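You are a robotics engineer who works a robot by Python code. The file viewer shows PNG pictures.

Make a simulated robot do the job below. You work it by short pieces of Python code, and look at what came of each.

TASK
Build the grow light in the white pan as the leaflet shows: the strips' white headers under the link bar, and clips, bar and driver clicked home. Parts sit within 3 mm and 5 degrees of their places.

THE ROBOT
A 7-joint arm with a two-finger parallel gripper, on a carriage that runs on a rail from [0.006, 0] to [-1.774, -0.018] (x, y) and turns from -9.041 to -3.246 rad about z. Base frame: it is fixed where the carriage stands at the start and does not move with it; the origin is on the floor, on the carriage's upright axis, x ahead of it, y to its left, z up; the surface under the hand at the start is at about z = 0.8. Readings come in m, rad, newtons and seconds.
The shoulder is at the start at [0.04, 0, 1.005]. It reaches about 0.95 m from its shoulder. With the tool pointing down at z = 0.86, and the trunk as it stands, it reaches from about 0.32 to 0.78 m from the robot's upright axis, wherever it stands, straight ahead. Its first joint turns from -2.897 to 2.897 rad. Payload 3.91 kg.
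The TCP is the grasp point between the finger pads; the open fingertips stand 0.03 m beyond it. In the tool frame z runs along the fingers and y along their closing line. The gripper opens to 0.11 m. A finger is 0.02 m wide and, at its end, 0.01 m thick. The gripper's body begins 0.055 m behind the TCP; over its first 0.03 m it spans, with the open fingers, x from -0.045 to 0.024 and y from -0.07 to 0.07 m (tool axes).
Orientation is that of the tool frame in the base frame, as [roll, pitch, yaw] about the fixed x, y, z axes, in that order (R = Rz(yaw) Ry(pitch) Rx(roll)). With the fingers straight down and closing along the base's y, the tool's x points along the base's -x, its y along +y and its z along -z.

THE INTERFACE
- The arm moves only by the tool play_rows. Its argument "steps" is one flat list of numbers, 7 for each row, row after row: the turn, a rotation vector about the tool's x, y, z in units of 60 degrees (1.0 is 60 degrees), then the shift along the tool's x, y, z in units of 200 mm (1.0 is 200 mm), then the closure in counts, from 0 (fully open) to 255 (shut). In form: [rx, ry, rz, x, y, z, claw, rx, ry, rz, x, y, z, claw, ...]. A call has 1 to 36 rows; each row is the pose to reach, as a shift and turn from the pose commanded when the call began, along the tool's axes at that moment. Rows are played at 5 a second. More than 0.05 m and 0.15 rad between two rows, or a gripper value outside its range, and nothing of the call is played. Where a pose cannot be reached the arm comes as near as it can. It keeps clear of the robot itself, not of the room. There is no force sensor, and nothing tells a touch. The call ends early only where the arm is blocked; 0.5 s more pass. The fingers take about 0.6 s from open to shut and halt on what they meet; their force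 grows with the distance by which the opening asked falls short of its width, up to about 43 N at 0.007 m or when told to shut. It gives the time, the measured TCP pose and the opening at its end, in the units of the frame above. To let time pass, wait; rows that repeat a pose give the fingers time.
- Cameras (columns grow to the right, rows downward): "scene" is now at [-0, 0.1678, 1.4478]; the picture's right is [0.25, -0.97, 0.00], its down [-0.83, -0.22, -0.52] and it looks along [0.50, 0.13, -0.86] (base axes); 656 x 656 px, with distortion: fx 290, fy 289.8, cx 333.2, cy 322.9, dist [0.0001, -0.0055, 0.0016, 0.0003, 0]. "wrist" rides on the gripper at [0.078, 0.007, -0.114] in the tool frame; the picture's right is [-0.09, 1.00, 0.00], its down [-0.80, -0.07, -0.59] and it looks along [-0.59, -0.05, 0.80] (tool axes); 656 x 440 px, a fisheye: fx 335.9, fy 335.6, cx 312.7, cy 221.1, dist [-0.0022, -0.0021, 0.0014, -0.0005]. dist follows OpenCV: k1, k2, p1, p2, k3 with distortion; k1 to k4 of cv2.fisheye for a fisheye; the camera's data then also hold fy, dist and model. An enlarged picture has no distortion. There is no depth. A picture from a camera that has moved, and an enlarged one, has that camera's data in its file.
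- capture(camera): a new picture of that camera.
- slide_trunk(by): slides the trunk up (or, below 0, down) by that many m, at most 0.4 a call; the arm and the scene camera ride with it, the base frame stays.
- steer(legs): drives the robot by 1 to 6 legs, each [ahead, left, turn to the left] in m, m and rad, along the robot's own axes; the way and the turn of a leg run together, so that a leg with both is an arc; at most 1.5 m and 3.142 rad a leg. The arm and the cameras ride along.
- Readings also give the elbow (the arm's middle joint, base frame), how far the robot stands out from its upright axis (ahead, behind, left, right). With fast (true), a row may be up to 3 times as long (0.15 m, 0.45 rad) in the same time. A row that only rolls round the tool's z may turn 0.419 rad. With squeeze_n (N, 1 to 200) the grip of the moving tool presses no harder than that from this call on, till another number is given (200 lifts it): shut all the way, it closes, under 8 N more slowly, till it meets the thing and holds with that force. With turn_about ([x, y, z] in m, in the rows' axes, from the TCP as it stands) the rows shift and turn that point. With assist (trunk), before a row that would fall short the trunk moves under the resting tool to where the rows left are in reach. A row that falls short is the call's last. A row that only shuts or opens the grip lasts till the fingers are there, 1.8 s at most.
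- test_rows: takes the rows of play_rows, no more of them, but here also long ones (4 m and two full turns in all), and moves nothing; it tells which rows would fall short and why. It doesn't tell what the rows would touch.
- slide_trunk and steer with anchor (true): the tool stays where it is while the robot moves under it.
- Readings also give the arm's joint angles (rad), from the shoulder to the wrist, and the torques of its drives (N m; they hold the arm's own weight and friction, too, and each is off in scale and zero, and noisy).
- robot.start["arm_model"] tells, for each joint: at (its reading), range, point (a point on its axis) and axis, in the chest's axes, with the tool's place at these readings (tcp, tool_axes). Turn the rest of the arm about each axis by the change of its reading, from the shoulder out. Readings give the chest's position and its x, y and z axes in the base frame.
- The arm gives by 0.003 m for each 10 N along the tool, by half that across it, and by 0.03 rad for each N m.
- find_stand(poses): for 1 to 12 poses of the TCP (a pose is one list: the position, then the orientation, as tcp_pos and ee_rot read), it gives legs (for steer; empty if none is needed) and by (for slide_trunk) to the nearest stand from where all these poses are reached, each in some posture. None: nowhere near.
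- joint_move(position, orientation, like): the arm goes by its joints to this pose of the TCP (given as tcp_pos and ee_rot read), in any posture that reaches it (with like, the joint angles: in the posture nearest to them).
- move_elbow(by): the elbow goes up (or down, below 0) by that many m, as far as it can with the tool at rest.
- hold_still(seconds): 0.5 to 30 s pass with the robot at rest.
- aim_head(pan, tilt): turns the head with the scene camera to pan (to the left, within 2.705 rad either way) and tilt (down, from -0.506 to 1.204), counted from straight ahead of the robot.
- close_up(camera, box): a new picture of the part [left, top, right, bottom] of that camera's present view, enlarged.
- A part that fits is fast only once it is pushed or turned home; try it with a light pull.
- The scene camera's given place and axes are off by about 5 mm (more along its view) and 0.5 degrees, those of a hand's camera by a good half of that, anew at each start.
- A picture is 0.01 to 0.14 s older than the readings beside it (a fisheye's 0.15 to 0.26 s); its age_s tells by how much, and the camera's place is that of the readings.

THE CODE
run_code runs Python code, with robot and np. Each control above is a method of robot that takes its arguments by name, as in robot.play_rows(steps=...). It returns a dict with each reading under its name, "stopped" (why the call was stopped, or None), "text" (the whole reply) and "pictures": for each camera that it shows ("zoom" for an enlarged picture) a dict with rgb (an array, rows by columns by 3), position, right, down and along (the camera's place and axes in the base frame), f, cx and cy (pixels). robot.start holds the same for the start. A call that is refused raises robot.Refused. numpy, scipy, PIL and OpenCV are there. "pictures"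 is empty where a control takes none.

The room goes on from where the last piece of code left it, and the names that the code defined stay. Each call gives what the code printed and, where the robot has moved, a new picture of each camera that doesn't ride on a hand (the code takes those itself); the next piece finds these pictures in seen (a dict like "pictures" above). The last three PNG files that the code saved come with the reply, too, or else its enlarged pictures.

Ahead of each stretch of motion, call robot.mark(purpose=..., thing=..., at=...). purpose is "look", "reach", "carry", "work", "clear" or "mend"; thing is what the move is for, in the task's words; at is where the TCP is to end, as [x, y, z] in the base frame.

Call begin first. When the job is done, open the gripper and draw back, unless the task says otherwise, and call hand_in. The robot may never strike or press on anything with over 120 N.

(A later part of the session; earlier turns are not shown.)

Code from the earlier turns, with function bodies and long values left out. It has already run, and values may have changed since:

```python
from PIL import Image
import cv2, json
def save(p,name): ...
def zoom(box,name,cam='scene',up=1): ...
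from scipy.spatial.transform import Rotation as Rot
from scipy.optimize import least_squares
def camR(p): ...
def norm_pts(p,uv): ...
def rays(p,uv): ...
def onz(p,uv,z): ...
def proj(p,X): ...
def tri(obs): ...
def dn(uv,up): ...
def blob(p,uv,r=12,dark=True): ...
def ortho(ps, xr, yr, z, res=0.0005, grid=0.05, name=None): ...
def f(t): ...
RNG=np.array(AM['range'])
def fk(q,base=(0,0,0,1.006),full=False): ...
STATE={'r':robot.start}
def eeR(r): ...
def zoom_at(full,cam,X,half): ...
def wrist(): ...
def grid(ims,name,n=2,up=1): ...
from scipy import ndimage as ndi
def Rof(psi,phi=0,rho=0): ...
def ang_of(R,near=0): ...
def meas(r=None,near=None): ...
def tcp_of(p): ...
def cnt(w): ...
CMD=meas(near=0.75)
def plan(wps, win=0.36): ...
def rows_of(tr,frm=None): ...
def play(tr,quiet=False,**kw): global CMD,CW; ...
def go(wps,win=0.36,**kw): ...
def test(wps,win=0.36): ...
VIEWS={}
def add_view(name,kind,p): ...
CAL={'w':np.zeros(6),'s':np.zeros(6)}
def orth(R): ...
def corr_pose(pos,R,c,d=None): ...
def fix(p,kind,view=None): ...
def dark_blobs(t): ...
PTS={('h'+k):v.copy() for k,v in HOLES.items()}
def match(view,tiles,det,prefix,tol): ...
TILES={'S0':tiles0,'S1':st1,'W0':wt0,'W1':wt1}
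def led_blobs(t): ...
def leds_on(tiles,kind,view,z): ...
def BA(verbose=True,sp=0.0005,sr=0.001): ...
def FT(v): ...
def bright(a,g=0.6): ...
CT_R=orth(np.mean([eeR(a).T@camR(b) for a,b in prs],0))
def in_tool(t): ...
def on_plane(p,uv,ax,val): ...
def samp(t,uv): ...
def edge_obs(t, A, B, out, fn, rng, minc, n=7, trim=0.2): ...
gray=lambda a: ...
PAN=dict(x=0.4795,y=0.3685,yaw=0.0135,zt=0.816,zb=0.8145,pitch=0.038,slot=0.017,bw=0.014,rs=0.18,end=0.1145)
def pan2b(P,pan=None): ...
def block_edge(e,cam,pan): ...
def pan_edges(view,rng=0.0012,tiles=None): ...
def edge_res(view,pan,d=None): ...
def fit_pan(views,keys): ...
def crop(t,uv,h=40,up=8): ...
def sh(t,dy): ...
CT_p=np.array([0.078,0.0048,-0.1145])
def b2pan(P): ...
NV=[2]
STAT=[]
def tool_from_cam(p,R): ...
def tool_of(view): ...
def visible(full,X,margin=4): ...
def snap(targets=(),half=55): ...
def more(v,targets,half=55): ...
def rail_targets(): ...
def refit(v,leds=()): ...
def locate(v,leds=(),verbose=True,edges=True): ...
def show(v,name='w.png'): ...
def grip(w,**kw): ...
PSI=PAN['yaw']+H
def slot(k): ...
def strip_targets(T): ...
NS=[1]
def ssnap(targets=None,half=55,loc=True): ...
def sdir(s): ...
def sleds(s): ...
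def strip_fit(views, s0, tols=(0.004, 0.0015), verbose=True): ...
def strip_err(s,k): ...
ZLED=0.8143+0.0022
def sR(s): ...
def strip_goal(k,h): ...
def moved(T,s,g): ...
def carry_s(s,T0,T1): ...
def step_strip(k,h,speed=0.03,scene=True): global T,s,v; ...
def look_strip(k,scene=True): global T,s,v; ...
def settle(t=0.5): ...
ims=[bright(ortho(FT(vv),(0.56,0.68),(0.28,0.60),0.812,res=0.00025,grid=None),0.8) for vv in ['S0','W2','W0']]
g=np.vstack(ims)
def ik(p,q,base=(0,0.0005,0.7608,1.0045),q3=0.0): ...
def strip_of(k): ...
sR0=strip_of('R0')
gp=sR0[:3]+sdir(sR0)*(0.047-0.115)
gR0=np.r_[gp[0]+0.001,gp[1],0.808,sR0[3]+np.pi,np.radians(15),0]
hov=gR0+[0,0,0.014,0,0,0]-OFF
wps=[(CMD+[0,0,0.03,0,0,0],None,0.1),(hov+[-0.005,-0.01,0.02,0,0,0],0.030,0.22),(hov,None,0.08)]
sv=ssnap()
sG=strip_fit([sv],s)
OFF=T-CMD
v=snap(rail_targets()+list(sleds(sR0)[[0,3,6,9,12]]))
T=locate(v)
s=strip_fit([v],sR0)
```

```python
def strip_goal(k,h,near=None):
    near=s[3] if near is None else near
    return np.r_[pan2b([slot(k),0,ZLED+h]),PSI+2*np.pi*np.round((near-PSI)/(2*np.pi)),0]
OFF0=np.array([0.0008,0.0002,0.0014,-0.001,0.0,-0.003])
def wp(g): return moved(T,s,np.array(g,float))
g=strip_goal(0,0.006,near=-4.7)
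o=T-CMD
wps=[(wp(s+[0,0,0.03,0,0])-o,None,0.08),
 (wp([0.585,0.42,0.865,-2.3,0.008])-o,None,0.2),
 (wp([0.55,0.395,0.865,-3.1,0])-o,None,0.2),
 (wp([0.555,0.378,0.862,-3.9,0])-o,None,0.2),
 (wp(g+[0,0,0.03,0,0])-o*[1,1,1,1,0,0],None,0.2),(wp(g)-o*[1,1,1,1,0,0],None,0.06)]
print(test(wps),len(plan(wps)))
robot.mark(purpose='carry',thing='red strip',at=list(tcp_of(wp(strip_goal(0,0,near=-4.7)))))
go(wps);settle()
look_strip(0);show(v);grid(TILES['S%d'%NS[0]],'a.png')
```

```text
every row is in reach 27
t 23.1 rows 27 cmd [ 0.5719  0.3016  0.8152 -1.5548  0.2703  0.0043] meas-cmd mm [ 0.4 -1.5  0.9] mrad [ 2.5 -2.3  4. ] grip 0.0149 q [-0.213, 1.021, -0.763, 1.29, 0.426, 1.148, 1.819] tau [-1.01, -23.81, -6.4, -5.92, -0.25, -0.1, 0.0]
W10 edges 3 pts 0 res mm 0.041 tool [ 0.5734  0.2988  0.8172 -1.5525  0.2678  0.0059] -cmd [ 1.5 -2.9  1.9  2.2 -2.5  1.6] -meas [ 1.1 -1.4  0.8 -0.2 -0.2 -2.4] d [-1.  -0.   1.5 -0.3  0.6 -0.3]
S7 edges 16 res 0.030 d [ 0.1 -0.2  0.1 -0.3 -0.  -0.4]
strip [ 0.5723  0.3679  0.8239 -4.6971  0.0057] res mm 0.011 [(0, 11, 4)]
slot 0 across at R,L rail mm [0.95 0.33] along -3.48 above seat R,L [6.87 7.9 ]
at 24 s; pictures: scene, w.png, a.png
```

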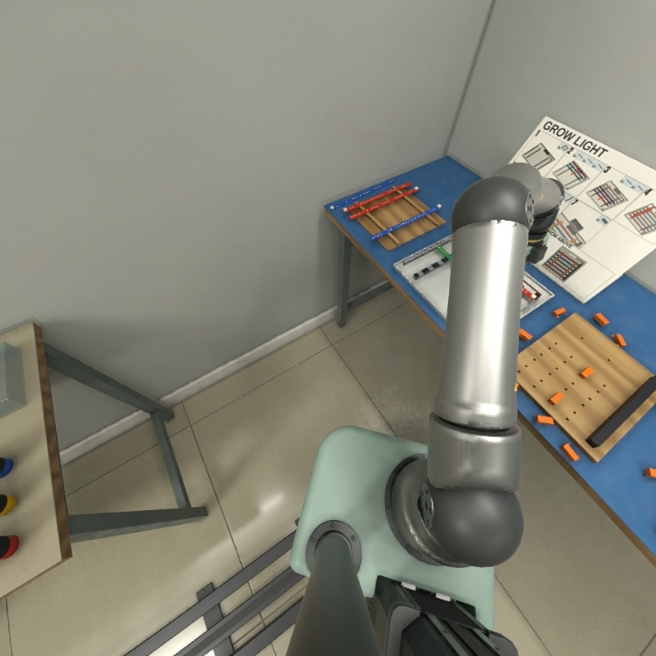

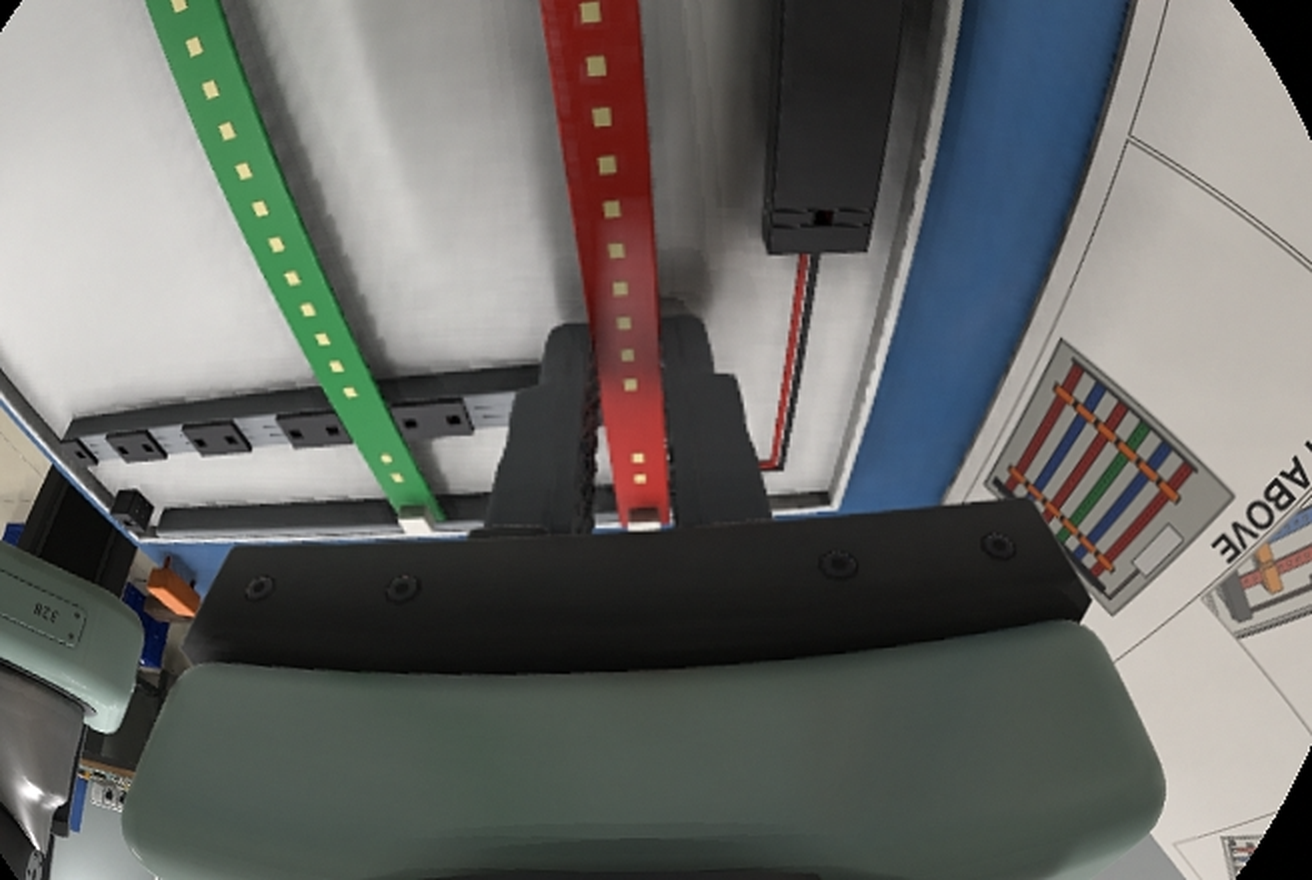

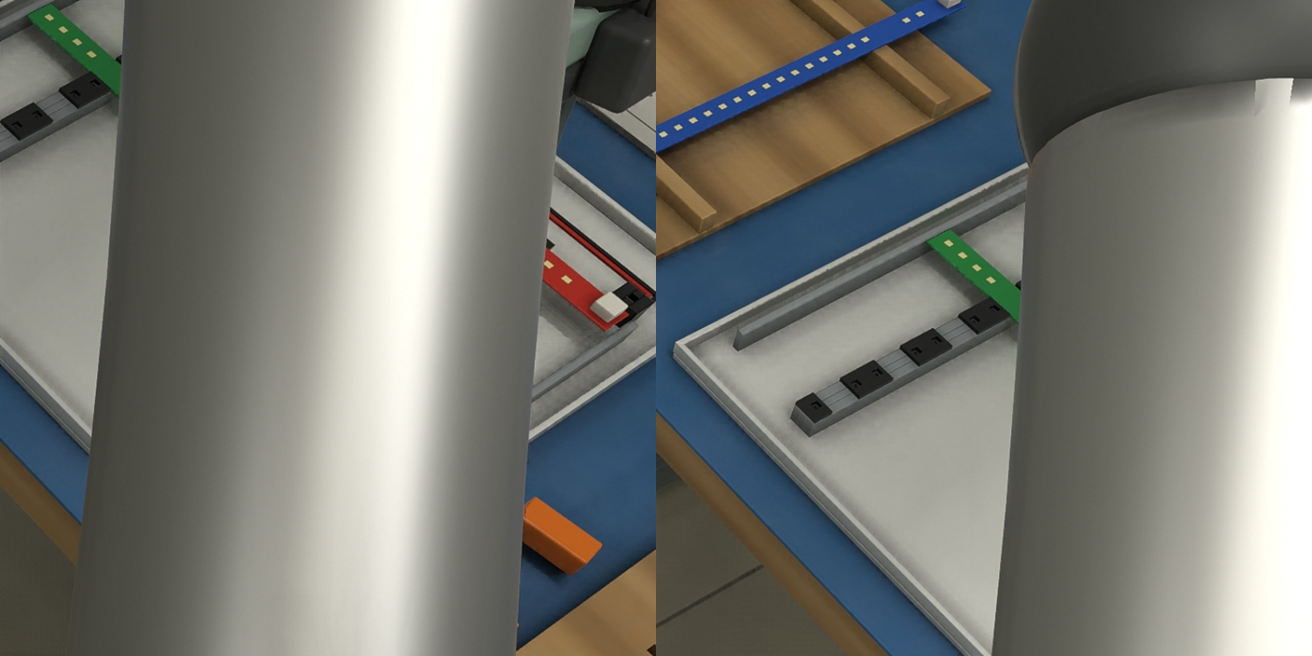

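```python
def led_blobs(t):
    if '_led' in t: return t['_led']
    a=t['rgb'].astype(np.float32);a=cv2.GaussianBlur(a,(0,0),0.8)
    y=np.minimum(a[...,0],a[...,1]);f=(y-a[...,2])/(y+30)
    m=(f>0.13)&(abs(a[...,0]-a[...,1])<0.2*y+6)&(y>45)
    m=ndi.binary_opening(m,iterations=1)
    L,n=ndi.label(m);out=[]
    for i,s_ in enumerate(ndi.find_objects(L)):
        mm=L[s_]==i+1;ar=mm.sum();h,w=mm.shape
        if ar<8 or ar>9000 or ar<0.4*h*w or max(h,w)>3*min(h,w): continue
        if s_[0].start<5 or s_[1].start<5 or s_[0].stop>651 or s_[1].stop>651: continue
        sl=(slice(s_[0].start-4,s_[0].stop+4),slice(s_[1].start-4,s_[1].stop+4))
        ring=np.ones(y[sl].shape,bool);ring[1:-1,1:-1]=False
        lo=np.median(y[sl][ring]);hi=np.percentile(y[s_][mm],60)
        ra=a[sl][ring];sat=(ra.max(1)-ra.min(1))/(ra.max(1)+1)
        if hi<1.25*lo or np.percentile(sat,10)<0.25 or np.percentile(f[sl][ring],90)>0.1: continue
        wgt=np.clip(((y[sl]-lo)/(hi-lo)-0.3)/0.4,0,1);yy,xx=np.mgrid[sl]
        out.append([(wgt*xx).sum()/wgt.sum(),(wgt*yy).sum()/wgt.sum()])
    return np.array(out).reshape(-1,2)
PLACED={}
def placed(k,s_):
    PLACED[k]=s_.copy()
    for i,X in enumerate(sleds(s_)): PTS['P%d_%d'%(k,i)]=X
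placed(2,sG)
def land_targets(): return [X for k in PLACED for X in sleds(PLACED[k])[[0,4,8,12,16,19,21]]]
def look_strip(k,scene=True):
    global T,s,v
    Tp=CMD+(T-VIEWS[v]['cmd']);s1=carry_s(s,T,Tp)
    v=snap(list(sleds(s1)[[0,3,6,9,12,15,18,21]])+rail_targets()+land_targets());T1=locate(v,('P',))
    s1=carry_s(s,T,T1);T=T1
    s2=strip_fit([v]+([ssnap()] if scene else []),s1)
    s=s1 if s2 is None else s2;strip_err(s,k)
look_strip(0,False)
sv='S7';s2=strip_fit([v,sv],s);strip_err(s2,0)
```

```text
W11 edges 3 pts 0 res mm 0.039 tool [ 0.5734  0.2988  0.8171 -1.5525  0.2678  0.0059] -cmd [ 1.5 -2.9  1.9  2.2 -2.5  1.6] -meas [ 1.1 -1.4  0.7 -0.2 -0.2 -2.4] d [-1.  -0.   1.4 -0.3  0.6 -0.3]
strip [ 0.5723  0.368   0.8238 -4.6968  0.0052] res mm 0.016 [(0, 10, 9)]
slot 0 across at R,L rail mm [0.92 0.26] along -3.4 above seat R,L [6.88 7.81]
strip [ 0.5723  0.368   0.8238 -4.6968  0.0052] res mm 0.016 [(0, 10, 9)]
slot 0 across at R,L rail mm [0.92 0.26] along -3.4 above seat R,L [6.88 7.81]
at 24 s; pictures: 221_zoom.png, 222_zoom.png, 223_zoom.png
```

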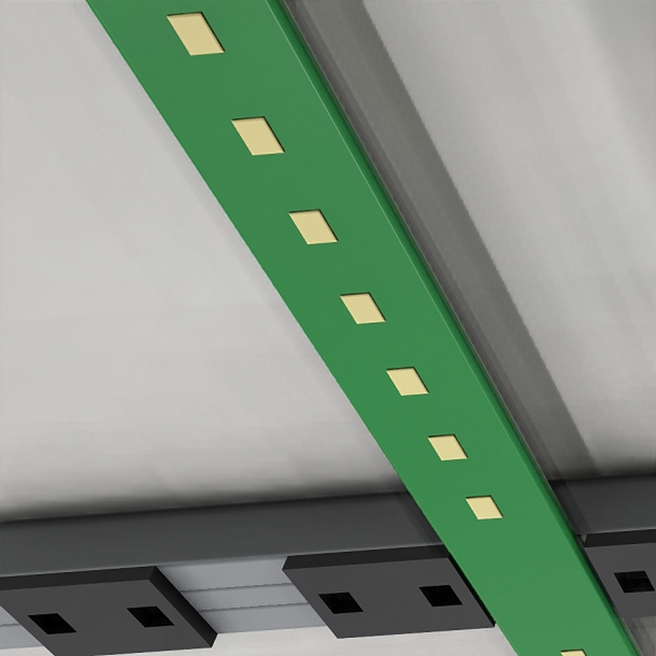

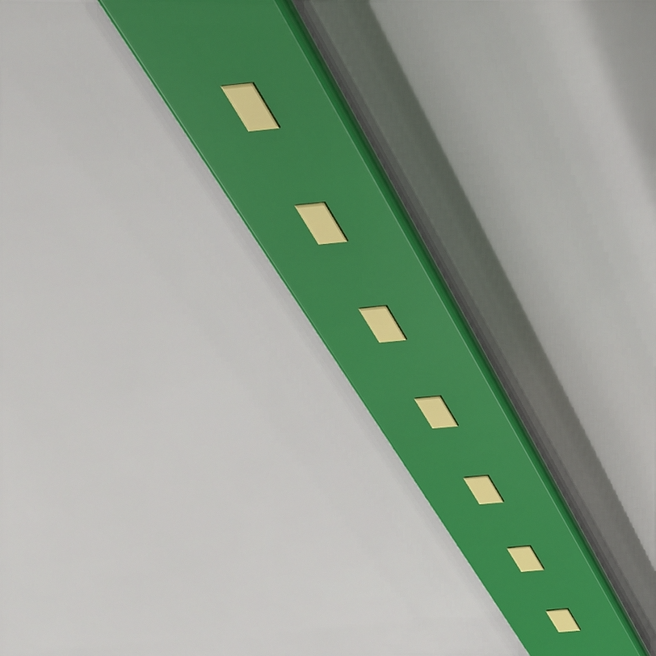

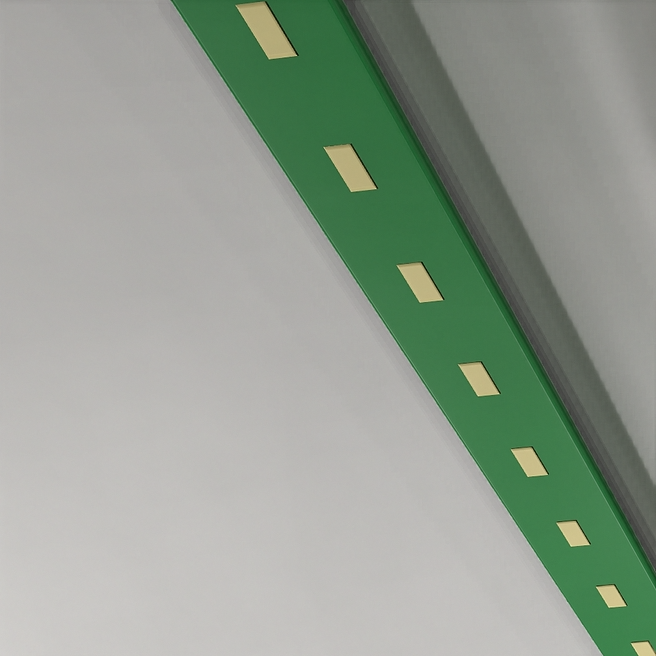

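```python
def overlay(v,tiles,name,pts=(),n=2):
    ims=[]
    for t in tiles:
        tt=fix(t,VIEWS[v]['kind'],v);im=bright(t['rgb'],0.8).copy()
        for b in led_blobs(t): cv2.circle(im,(int(b[0]),int(b[1])),8,(0,255,255),1)
        for X in pts:
            if (X-tt['position'])@tt['along']>0.03:
                u=proj(tt,X)
                if abs(u).max()<2000: cv2.drawMarker(im,(int(u[0]),int(u[1])),(255,0,255),0,10,1)
        for side in(-1,1):
            for i in range(7):
                for f in range(4):
                    A,B,o=block_edge((side,i,f),tt['position'],PAN)
                    if min((A-tt['position'])@tt['along'],(B-tt['position'])@tt['along'])<0.03: continue
                    u=proj(tt,np.array([A,B]))
                    if abs(u).max()<3000: cv2.line(im,tuple(u[0].round().astype(int)),tuple(u[1].round().astype(int)),(255,255,0),1)
        ims.append(im)
    grid(ims,name,n)
VIEWS[v]['d']*=0
overlay(v,TILES[v][-4:],'a.png',sleds(sG))
print([len(led_blobs(t)) for t in TILES[v]])
```

```text
[3, 5, 4, 2, 6, 0, 6, 1, 5, 7, 7, 6]
at 24 s; pictures: a.png
```

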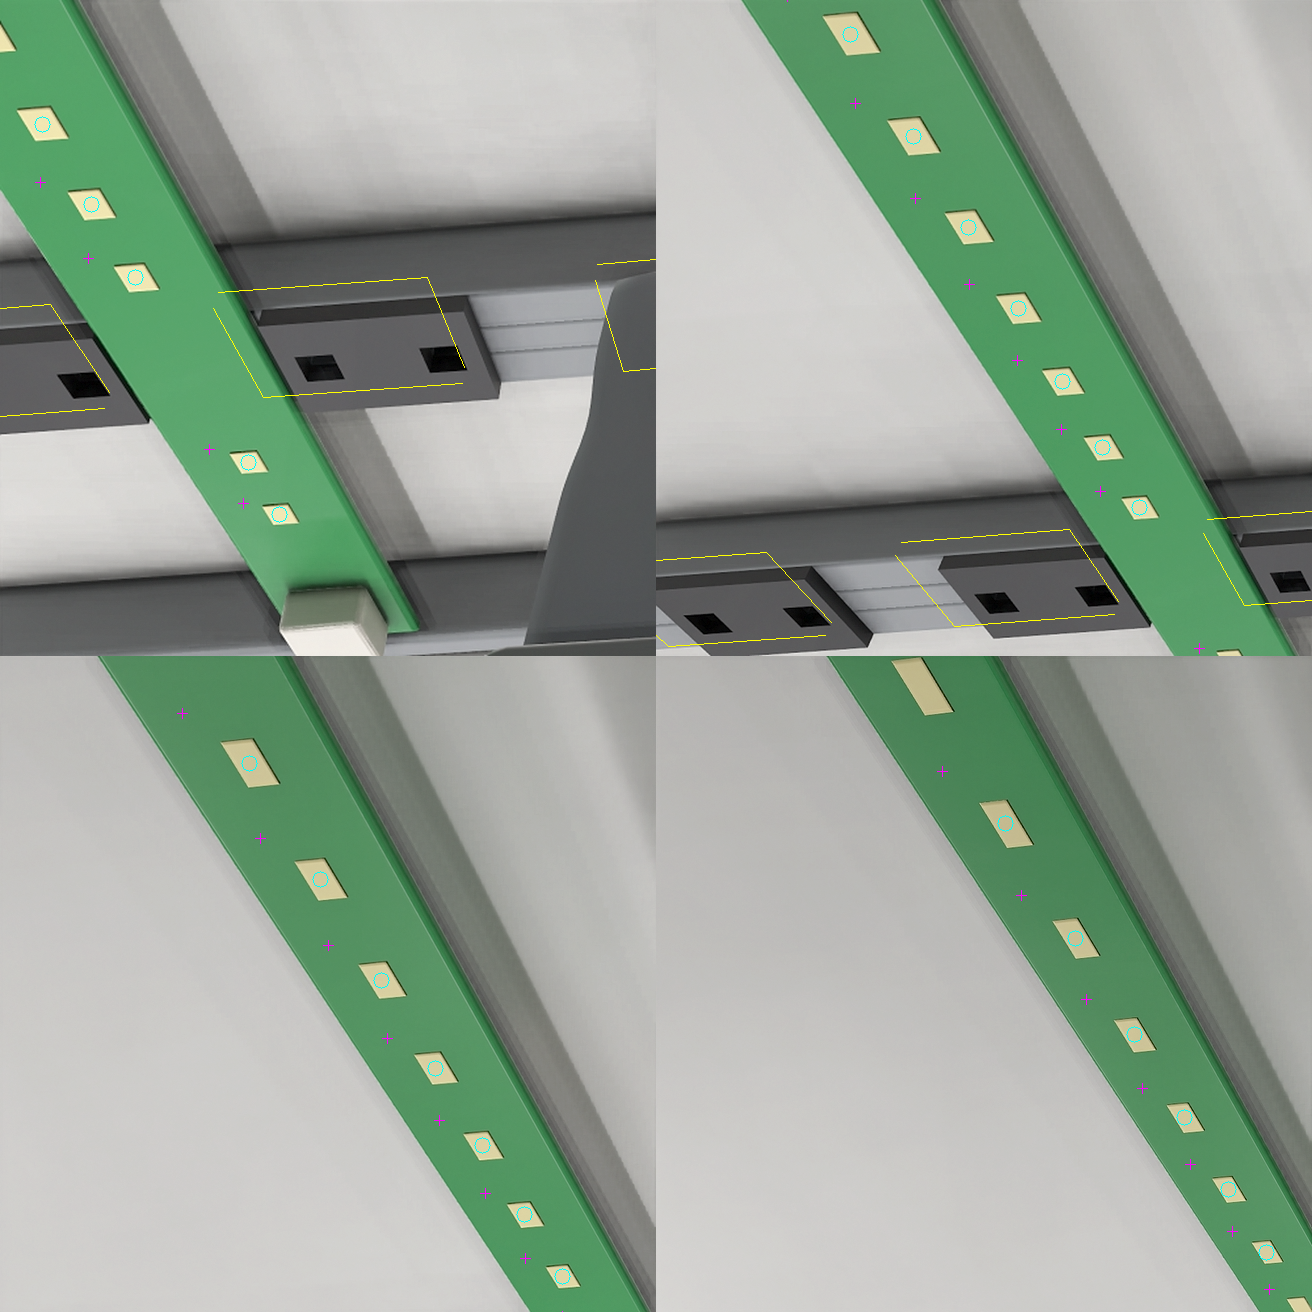

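```python
def coarse(v,prefix='P',R_=0.006):
    V=VIEWS[v];ks=[k for k in PTS if k.startswith(prefix)]
    if not ks: return
    P=np.array([PTS[k] for k in ks]);z=P[:,2].mean();Q=[]
    for t in FT(v):
        B=(dark_blobs if prefix=='h' else led_blobs)(t)
        if len(B): Q+=list(onz(t,B,z))
    if not Q: return
    D=(P[:,None,:2]-np.array(Q)[None,:,:2]).reshape(-1,2);D=D[np.linalg.norm(D,axis=1)<R_]
    if len(D)<3: return
    sc_=[(np.linalg.norm(D-d,axis=1)<0.0012).sum()-np.linalg.norm(d)*100 for d in D];d=D[int(np.argmax(sc_))]
    V['d'][:2]+=D[np.linalg.norm(D-d,axis=1)<0.0012].mean(0)
coarse(v);print(VIEWS[v]['d']);STAT.pop();STAT.pop()
T=locate(v,('P',))
CIT_p,CIT_R=corr_pose(CT_p,CT_R,CAL['w'])
use=['W0','W1','W2','W3','W4','W7','W8','W9',v]
TRUE={u:corr_pose(VIEWS[u]['pos'],VIEWS[u]['R'],CAL['w'],VIEWS[u]['d']) for u in VIEWS if VIEWS[u]['kind']=='w'}
C0=np.array([0.48,0.3,0.82])
def he_pred(u,x):
    p,R=corr_pose(VIEWS[u]['pos'],VIEWS[u]['R'],x[:6]);G_=Rot.from_rotvec(x[9:12]).as_matrix()
    return C0+G_@(p-C0)+x[6:9],G_@R
def he_res(x):
    out=[x[:6]/np.array([.003,.003,.004,.005,.005,.005]),x[6:12]/0.004]
    for u in use:
        p,R=he_pred(u,x);out+=[(TRUE[u][0]-p)/0.0006,Rot.from_matrix(TRUE[u][1]@R.T).as_rotvec()/0.0012]
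    return np.concatenate(out)
rr=least_squares(he_res,np.r_[CAL['w'],np.zeros(6)],x_scale=0.001);print((rr.x*1000).round(2),(np.sqrt(np.diag(np.linalg.inv(rr.jac.T@rr.jac)))*1000).round(2))
for u,e in zip(use,rr.fun[12:].reshape(-1,6)): print(u,(e*[.6,.6,.6,1.2,1.2,1.2]).round(1))
print('cam in tool by fingers',CIT_p,' by fit',corr_pose(np.array([0.078,0.0066,-0.1145]),CT_R,rr.x[:6])[0])
```

```text
[-0.00330271  0.00337787  0.         -0.          0.         -0.        ]
W11 edges 18 pts 14 res mm 0.010 tool [ 0.572   0.3031  0.8169 -1.553   0.2679  0.0062] -cmd [ 0.1  1.4  1.6  1.8 -2.4  1.9] -meas [-0.3  2.9  0.5 -0.7 -0.1 -2.1] d [-2.4  4.3  1.2 -0.3  0.2 -0.7]
[-0.69  0.79 -2.44  6.    1.62 -2.23 -0.3   1.88 -1.48  0.73 -0.13  2.31] [0.27 1.02 1.06 0.51 0.81 0.89 0.28 0.3  1.44 0.48 0.51 1.02]
W0 [ 0.5 -0.8 -0.6  0.2  0.4  0.3]
W1 [-0.4  1.4 -0.6 -0.   0.1  0.8]
W2 [-1.2 -0.5 -0.9 -0.7  0.4 -2.2]
W3 [0.3 0.  2.  1.1 0.1 0.6]
W4 [ 0.6  0.3 -0.1 -0.2  0.4  1. ]
W7 [ 0.1 -0.7 -0.8 -0.7  0.4  1.3]
W8 [-0.3 -0.2  0.5 -0.1 -0.9 -1.2]
W9 [ 0.6  0.1 -0.3 -0.7  0.4  0.1]
W11 [-0.3  0.5  0.7 -1.2  0.4 -1. ]
cam in tool by fingers [ 0.07760778  0.00560444 -0.11461392]  by fit [ 0.07887496  0.00598464 -0.11692952]
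at 24 s; pictures: none, as the robot has not moved
```

```python
HE=rr.x.copy()
def snap(targets=(),half=55):
    full=wrist();NV[0]+=1;v='W%d'%NV[0];add_view(v,'w',full);V=VIEWS[v];V['full']=full;V['cmd']=CMD.copy();V['meas']=meas()
    p,R=he_pred(v,HE);p0,R0_=corr_pose(V['pos'],V['R'],CAL['w'])
    V['d0']=np.r_[p-p0,Rot.from_matrix(R@R0_.T).as_rotvec()];V['d']=V['d0'].copy()
    TILES[v]=[];more(v,targets,half);return v
def more(v,targets,half=55):
    full=VIEWS[v]['full']
    for X in targets:
        if not visible(full,X,-10): continue
        if any(abs(proj(t,np.array(X,float))-328).max()<200 for t in TILES[v]): continue
        TILES[v].append(zoom_at(full,'wrist',X,half))
def refit(v,leds=()):
    V=VIEWS[v];ks=[k for k in V['obs'] if k in PTS and k.startswith(tuple(leds))] if leds else []
    d0=V.get('d0',np.zeros(6))
    def f(d):
        out=[]
        if V.get('edges'): out.append(edge_res(v,PAN,d)/0.00012)
        if ks:
            p,R=corr_pose(V['pos'],V['R'],CAL[V['kind']],d)
            u=np.c_[[V['obs'][k] for k in ks],np.ones(len(ks))]@R.T;u/=np.linalg.norm(u,axis=1,keepdims=True)
            out.append(np.cross(np.array([PTS[k] for k in ks])-p,u).ravel()/0.0001)
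        e=np.concatenate(out) if out else np.zeros(0)
        e=np.sign(e)*np.sqrt(2*np.log1p(e**2/2)) if rob else e/np.sqrt(np.sqrt(1+e**2))
        return np.r_[(d-d0)/np.array([.0008]*3+[.0012]*3),e]
    for rob in (False,True):
        r=least_squares(f,V['d'],x_scale=0.001);V['d']=r.x
    return len(ks),np.median(abs(r.fun[6:]))*0.11 if len(r.fun)>6 else 0
def locate(v,leds=(),verbose=True,edges=True):
    V=VIEWS[v]
    for rng,tol in((0.0025,0.004),(0.0008,0.0012)):
        if leds:
            V['obs']={}
            for pre in leds: match(v,TILES[v],dark_blobs if pre=='h' else led_blobs,pre,tol)
            if rng>0.002 and len(V['obs'])>=4: V['edges']={};refit(v,leds);rng=0.0015
        n=pan_edges(v,rng) if edges else 0
        nl,e=refit(v,leds)
    T=tool_of(v);STAT.append((v,V['cmd'],V['meas'],T))
    if verbose: print(v,'edges',n,'pts',nl,'res mm %.3f'%e,'tool',T.round(4).tolist(),'-cmd',((T-V['cmd'])*1000).round(1),'d-d0',((V['d']-V.get('d0',0))*1000).round(1))
    return T
s=strip_fit([v],s+[-0.0014,0.0043,0,0,0]);strip_err(s,0)
s2=strip_fit([v,'S7'],s);strip_err(s2,0)
print(led_blobs(TILES['S7'][0]))
t=FT('S7')[0];t=fix(TILES['S7'][0],'s','S7');print(proj(t,sleds(s)[:2]))
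```

```text
strip [ 0.5709  0.3723  0.8236 -4.6973  0.0051] res mm 0.016 [(0, 10, 9)]
slot 0 across at R,L rail mm [-0.44 -1.01] along 0.91 above seat R,L [6.66 7.58]
strip [ 0.5709  0.3723  0.8236 -4.6973  0.0051] res mm 0.016 [(0, 10, 9)]
slot 0 across at R,L rail mm [-0.44 -1.01] along 0.91 above seat R,L [6.66 7.57]
[[48.87057231 16.96365198]
 [62.79045431 29.17633158]
 [76.78999763 41.48636173]
 [91.07426569 53.93435544]]
[[565.62273371 278.89558123]
 [547.33633167 263.86001108]]
at 24 s; pictures: none, as the robot has not moved
```

```python
def step_strip(k,h,speed=0.03,scene=False,extra=np.zeros(6)):
    global T,s,v
    g=strip_goal(k,h);T1=moved(T,s,g)
    go([(CMD+T1-T+extra,None,speed)],win=0.15);settle()
    look_strip(k,scene);show(v)
step_strip(0,0.003)
```

```text
t 24.5 rows 2 cmd [ 0.5724  0.3007  0.8115 -1.5579  0.2754  0.0043] meas-cmd mm [-0.6  1.3  1.4] mrad [ 0.3 -1.4 -0.8] grip 0.0149 q [-0.208, 1.035, -0.761, 1.278, 0.426, 1.155, 1.827] tau [-0.77, -23.84, -6.1, -5.62, -0.3, -0.04, 0.03]
W12 edges 20 pts 15 res mm 0.021 tool [0.5729, 0.3034, 0.8127, -1.5593, 0.2739, 0.0037] -cmd [ 0.5  2.7  1.2 -1.3 -1.5 -0.6] d-d0 [ 0.1 -0.2 -0.9 -1.1  0.8 -1.1]
strip [ 5.7220e-01  3.7270e-01  8.1920e-01 -4.7022e+00  1.3000e-03] res mm 0.022 [(0, 10, 9)]
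slot 0 across at R,L rail mm [0.41 0.73] along 1.32 above seat R,L [2.62 2.86]
at 25 s; pictures: scene, w.png
```

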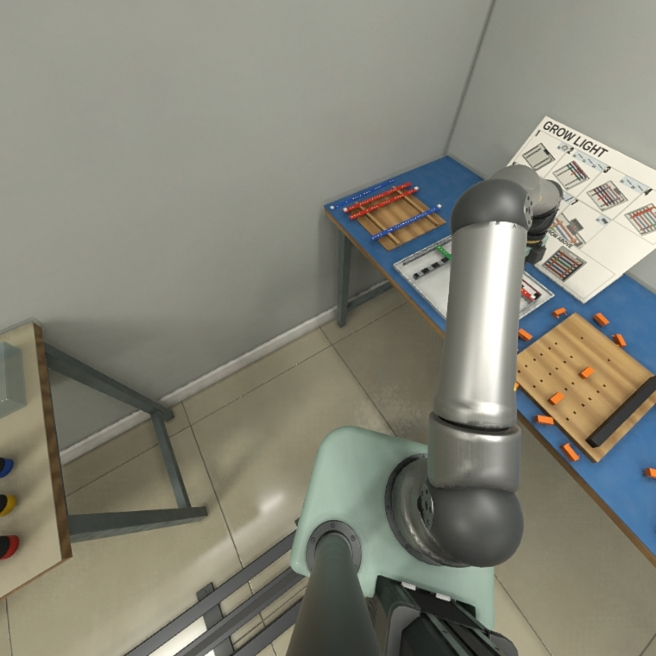

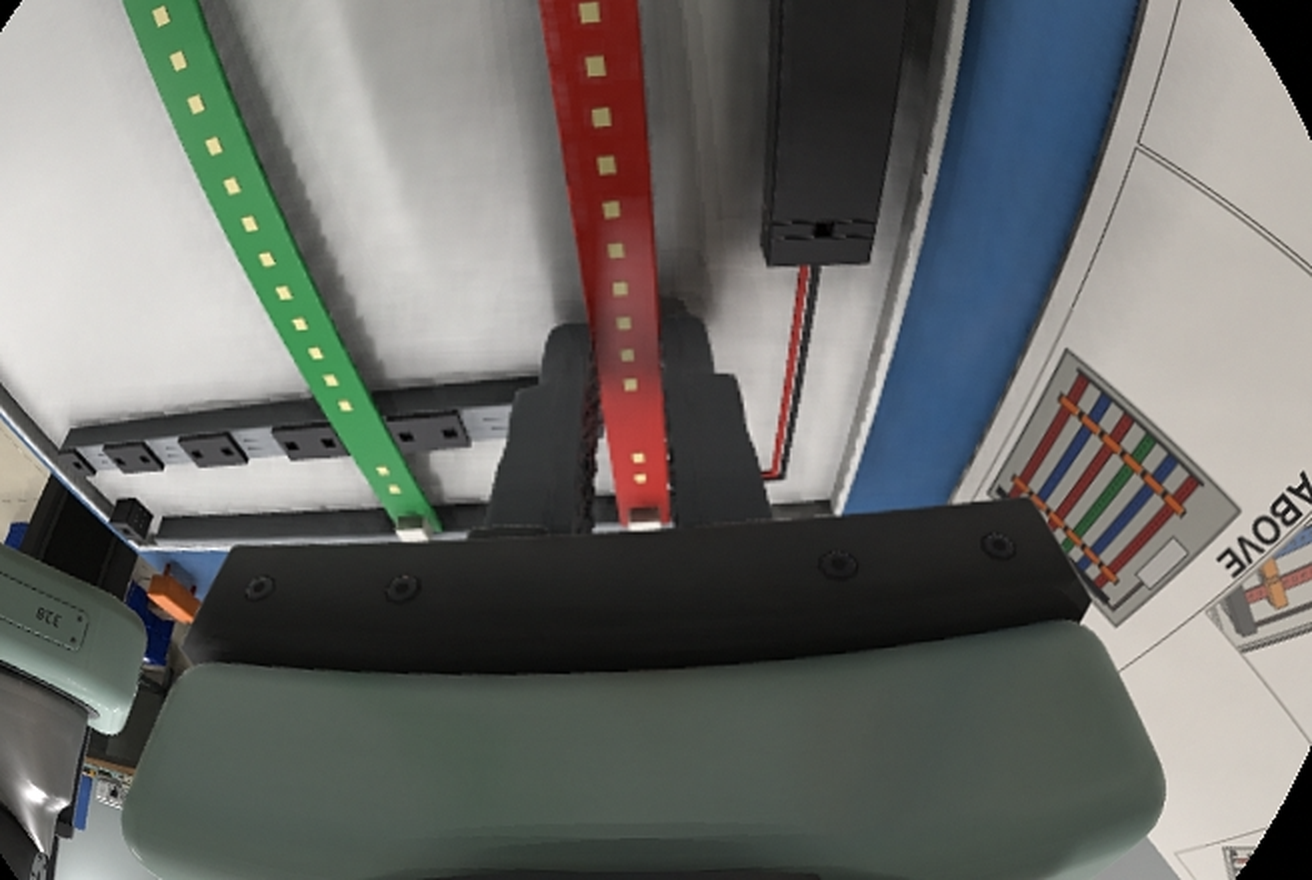

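```python
step_strip(0,0.0022)
```

```text
t 25.4 rows 1 cmd [ 0.572   0.2994  0.811  -1.5562  0.2768  0.0043] meas-cmd mm [0.8 1.4 1.2] mrad [-0.9 -2.8  1.1] grip 0.0149 q [-0.209, 1.031, -0.761, 1.283, 0.426, 1.152, 1.826] tau [-1.06, -23.79, -6.64, -5.8, -0.27, -0.08, 0.01]
W13 edges 20 pts 15 res mm 0.028 tool [0.5724, 0.3025, 0.8126, -1.5603, 0.2722, 0.003] -cmd [ 0.5  3.1  1.6 -4.1 -4.5 -1.2] d-d0 [-0.5 -0.5 -1.  -1.6  1.5 -0.1]
strip [ 5.7170e-01  3.7170e-01  8.1910e-01 -4.7028e+00  2.0000e-03] res mm 0.022 [(0, 7, 8)]
slot 0 across at R,L rail mm [-0.11  0.31] along 0.32 above seat R,L [2.46 2.83]
at 26 s; pictures: scene, w.png
```

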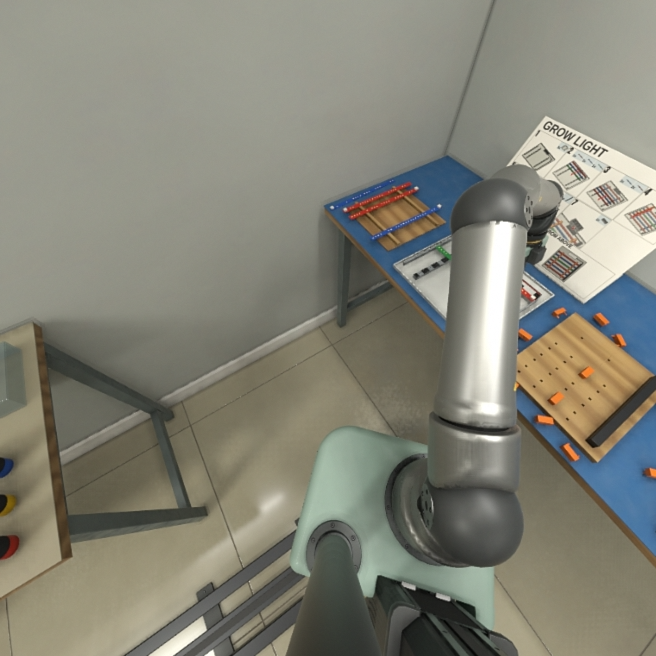

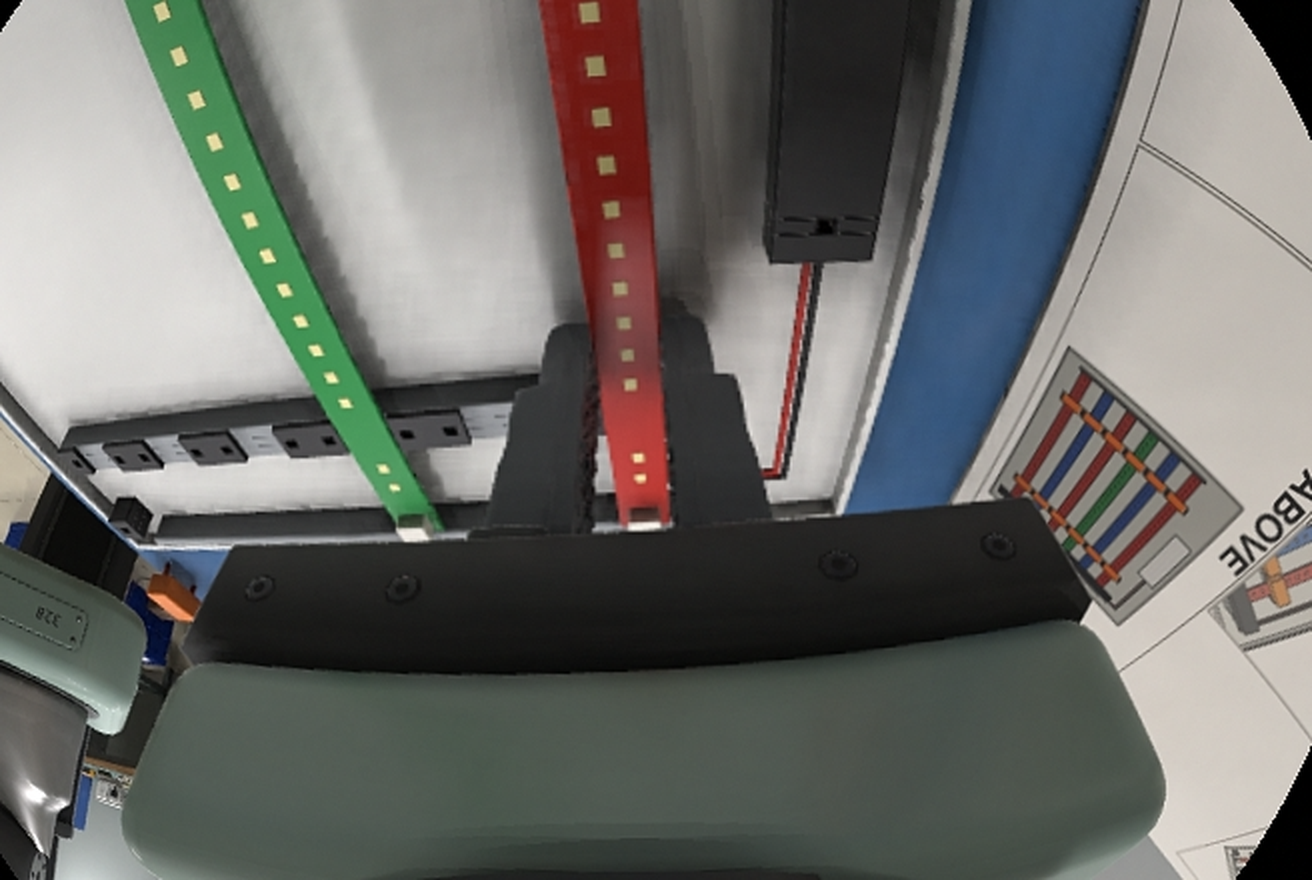

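```python
step_strip(0,-0.0004,speed=0.015)
```

```text
t 26.6 rows 2 cmd [ 0.572   0.299   0.8081 -1.5539  0.2788  0.0043] meas-cmd mm [-0.   0.6  2.1] mrad [-5.5 -9.8  0.2] grip 0.0149 q [-0.209, 1.033, -0.759, 1.29, 0.429, 1.143, 1.822] tau [0.0, -22.1, -5.53, -5.27, -0.14, -0.28, -0.03]
W14 edges 19 pts 15 res mm 0.022 tool [0.5722, 0.3018, 0.8102, -1.5597, 0.2702, 0.004] -cmd [ 0.2  2.7  2.1 -5.9 -8.5 -0.3] d-d0 [ 0.1 -2.4 -0.7 -1.7  1.5  0.6]
strip [ 0.5715  0.3711  0.8173 -4.7024  0.0068] res mm 0.014 [(0, 7, 8)]
slot 0 across at R,L rail mm [-0.32  0.04] along -0.25 above seat R,L [0.18 1.42]
at 27 s; pictures: scene, w.png
```

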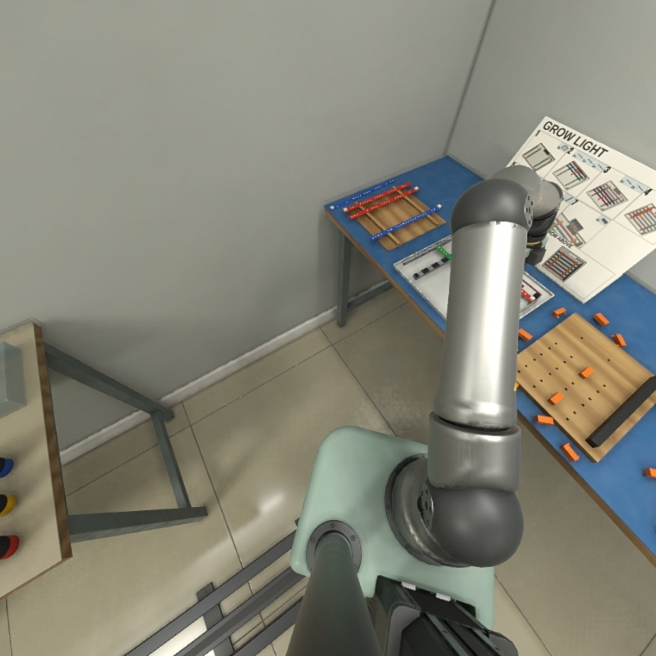

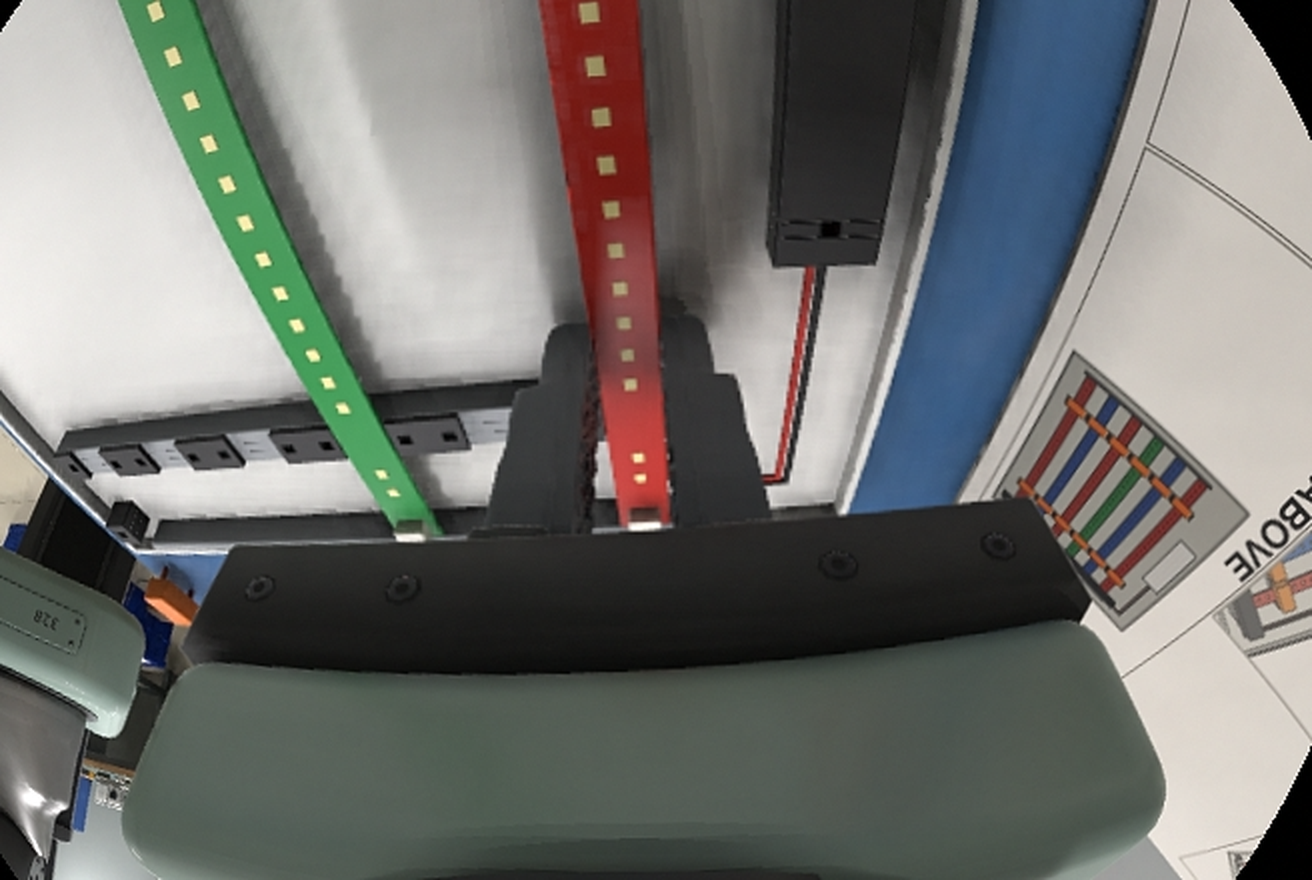

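```python
sR=s.copy()
sB1=strip_of('B1');print(sB1)
OFF=np.array([0.0005,0.0018,0.0015,-0.001,0.0,0.0])
gp=sB1[:3]+sdir(sB1)*(0.157-0.115)
gB1=np.r_[gp[:2],0.8125,sB1[3]+np.pi,np.radians(15),0];print(gB1)
robot.mark(purpose='clear',thing='red strip',at=list(tcp_of(CMD+[0,0,0.035,0,0,0])))
grip(0.028,quiet=True)
c=gB1-OFF
wps=[(CMD+[0,0,0.035,0,0,0],None,0.1),(c+[0,-0.01,0.05,0,0,0],0.034,0.23),(c+[0,0,0.025,0,0,0],None,0.15),(c,None,0.06)]
print(test(wps))
robot.mark(purpose='reach',thing='blue strip',at=list(tcp_of(gB1)))
go(wps);settle()
v=snap(list(sleds(sB1)[[6,9,12,15,18,21]])+list(sleds(strip_of('RA'))[[10,14,18,21]])+list(sleds(strip_of('RB'))[[0,3,8]])+list(sleds(strip_of('B2'))[[0,3,8]])+rail_targets());T=locate(v,('LB1',));show(v)
sv=ssnap();s2=strip_fit([sv],strip_goal(0,0));strip_err(s2,0);grid(TILES[sv],'a.png')
```

```text
[ 4.83583433e-01  6.43417101e-01  8.18154422e-01 -3.12970664e+00
 -7.71481092e-05]
[0.4415864  0.6429179  0.8125     0.01188602 0.26179939 0.        ]
every row is in reach
t 31.6 rows 18 cmd [0.4411 0.6411 0.811  0.0129 0.2618 0.    ] meas-cmd mm [ 0.6 -0.2  1.8] mrad [ 1.   2.2 -2.5] grip 0.0338 q [-0.457, 1.152, -0.436, 0.833, 0.194, 1.065, 0.96] tau [-0.6, -27.24, -3.65, -7.74, -0.22, -0.32, 0.08]
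W15 edges 15 pts 12 res mm 0.054 tool [0.4401, 0.6416, 0.8129, 0.0145, 0.2653, -0.0007] -cmd [-1.   0.5  1.9  1.6  3.5 -0.7] d-d0 [ 1.  -1.1 -0.4  0.8 -2.5 -0.4]
S8 edges 38 res 0.068 d [ 0.3 -0.7  0.1 -0.1  0.1  0.2]
strip: too few LEDs
Traceback (most recent call last):
  File "code41", line 15, in <module>
    sv=ssnap();s2=strip_fit([sv],strip_goal(0,0));strip_err(s2,0);grid(TILES[sv],'a.png')
                                                  ~~~~~~~~~^^^^^^
  File "code26", line 33, in strip_err
    c=b2pan(s[:3]);e=b2pan(s[:3]+np.outer([-0.09,0.09],sdir(s)))
            ~^^^^
TypeError: 'NoneType' object is not subscriptable
at 32 s; pictures: scene, w.png
```

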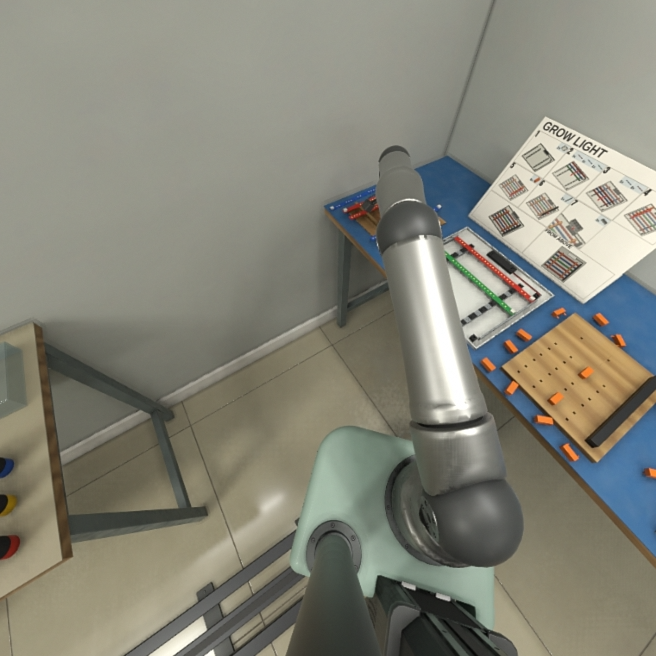

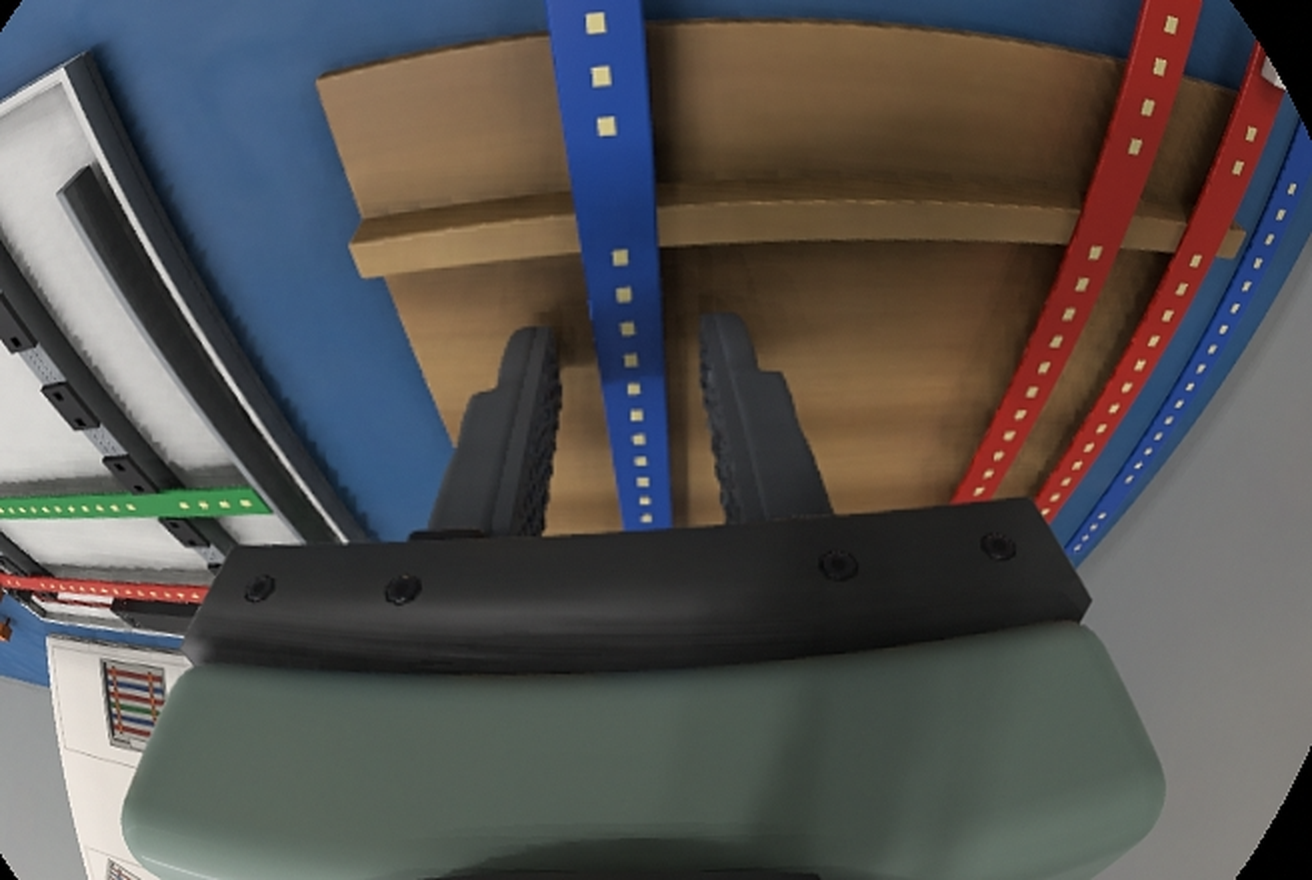

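```python
led_new=led_blobs
def led_old(t):
    a=t['rgb'].astype(float);R_,G,B=a[...,0],a[...,1],a[...,2]
    y=np.minimum(R_,G);m=(y>135)&(y-B>22)&(abs(R_-G)<32)
    L,n=ndi.label(m);out=[];sat=(a.max(2)-a.min(2))/(a.max(2)+1)
    for i,s_ in enumerate(ndi.find_objects(L)):
        mm=L[s_]==i+1;ar=mm.sum();h,w=mm.shape
        if ar<6 or ar>9000 or ar<0.35*h*w or max(h,w)>3*min(h,w): continue
        if s_[0].start<5 or s_[1].start<5 or s_[0].stop>651 or s_[1].stop>651: continue
        sl=(slice(s_[0].start-4,s_[0].stop+4),slice(s_[1].start-4,s_[1].stop+4))
        ring=np.ones(y[sl].shape,bool);ring[1:-1,1:-1]=False
        if np.mean(y[sl][ring]<105)<0.9 or np.median(sat[sl][ring])<0.5: continue
        lo=np.median(y[sl][ring]);hi=np.percentile(y[s_][mm],70)
        wgt=np.clip(((y[sl]-lo)/(hi-lo)-0.3)/0.4,0,1);yy,xx=np.mgrid[sl]
        out.append([(wgt*xx).sum()/wgt.sum(),(wgt*yy).sum()/wgt.sum()])
    return np.array(out).reshape(-1,2)
LEDC={}
def led_blobs(t):
    key=id(t['rgb'])
    if key in LEDC and LEDC[key][0] is t['rgb']: return LEDC[key][1]
    A=list(led_new(t))
    for b in led_old(t):
        if all(np.linalg.norm(b-a)>4 for a in A): A.append(b)
    A=np.array(A).reshape(-1,2);LEDC[key]=(t['rgb'],A);return A
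sv='S%d'%NS[0]
s2=strip_fit([sv],strip_goal(0,0));strip_err(s2,0);grid(TILES[sv],'a.png')
s2=strip_fit([sv,v],s2);strip_err(s2,0)
SS={}
for k in ['RA','RB','B2']:
    SS[k]=strip_fit([v,'S0','S1'],strip_of(k),tols=(0.003,0.0015));print(k,strip_of(k).round(4))
```

```text
strip [ 0.5712  0.3708  0.8166 -4.6973 -0.    ] res mm 0.016 [(0, 21, 22)]
slot 0 across at R,L rail mm [-0.17 -0.74] along -0.54 above seat R,L [0.09 0.09]
strip [ 5.7130e-01  3.7090e-01  8.1640e-01 -4.6965e+00  6.0000e-04] res mm 0.030 [(0, 21, 22), (7, 15, 4)]
slot 0 across at R,L rail mm [ 0.04 -0.67] along -0.5 above seat R,L [-0.11  0.  ]
strip [ 4.8200e-01  7.5720e-01  8.1840e-01 -3.1286e+00  3.0000e-04] res mm 0.133 [(7, 21, 15), (0, 21, 22), (0, 21, 22)]
RA [ 4.8290e-01  7.5840e-01  8.1720e-01 -3.1317e+00 -2.1000e-03]
strip [0.4817 0.7955 0.8182 0.0125 0.    ] res mm 0.129 [(0, 14, 15), (0, 21, 22), (0, 21, 22)]
RB [4.817e-01 7.956e-01 8.181e-01 1.140e-02 4.000e-04]
strip [0.4608 0.8515 0.8019 0.06   0.0014] res mm 0.115 [(2, 21, 19), (0, 21, 22), (0, 21, 22)]
B2 [4.608e-01 8.515e-01 8.019e-01 6.070e-02 1.000e-04]
at 32 s; pictures: a.png
```

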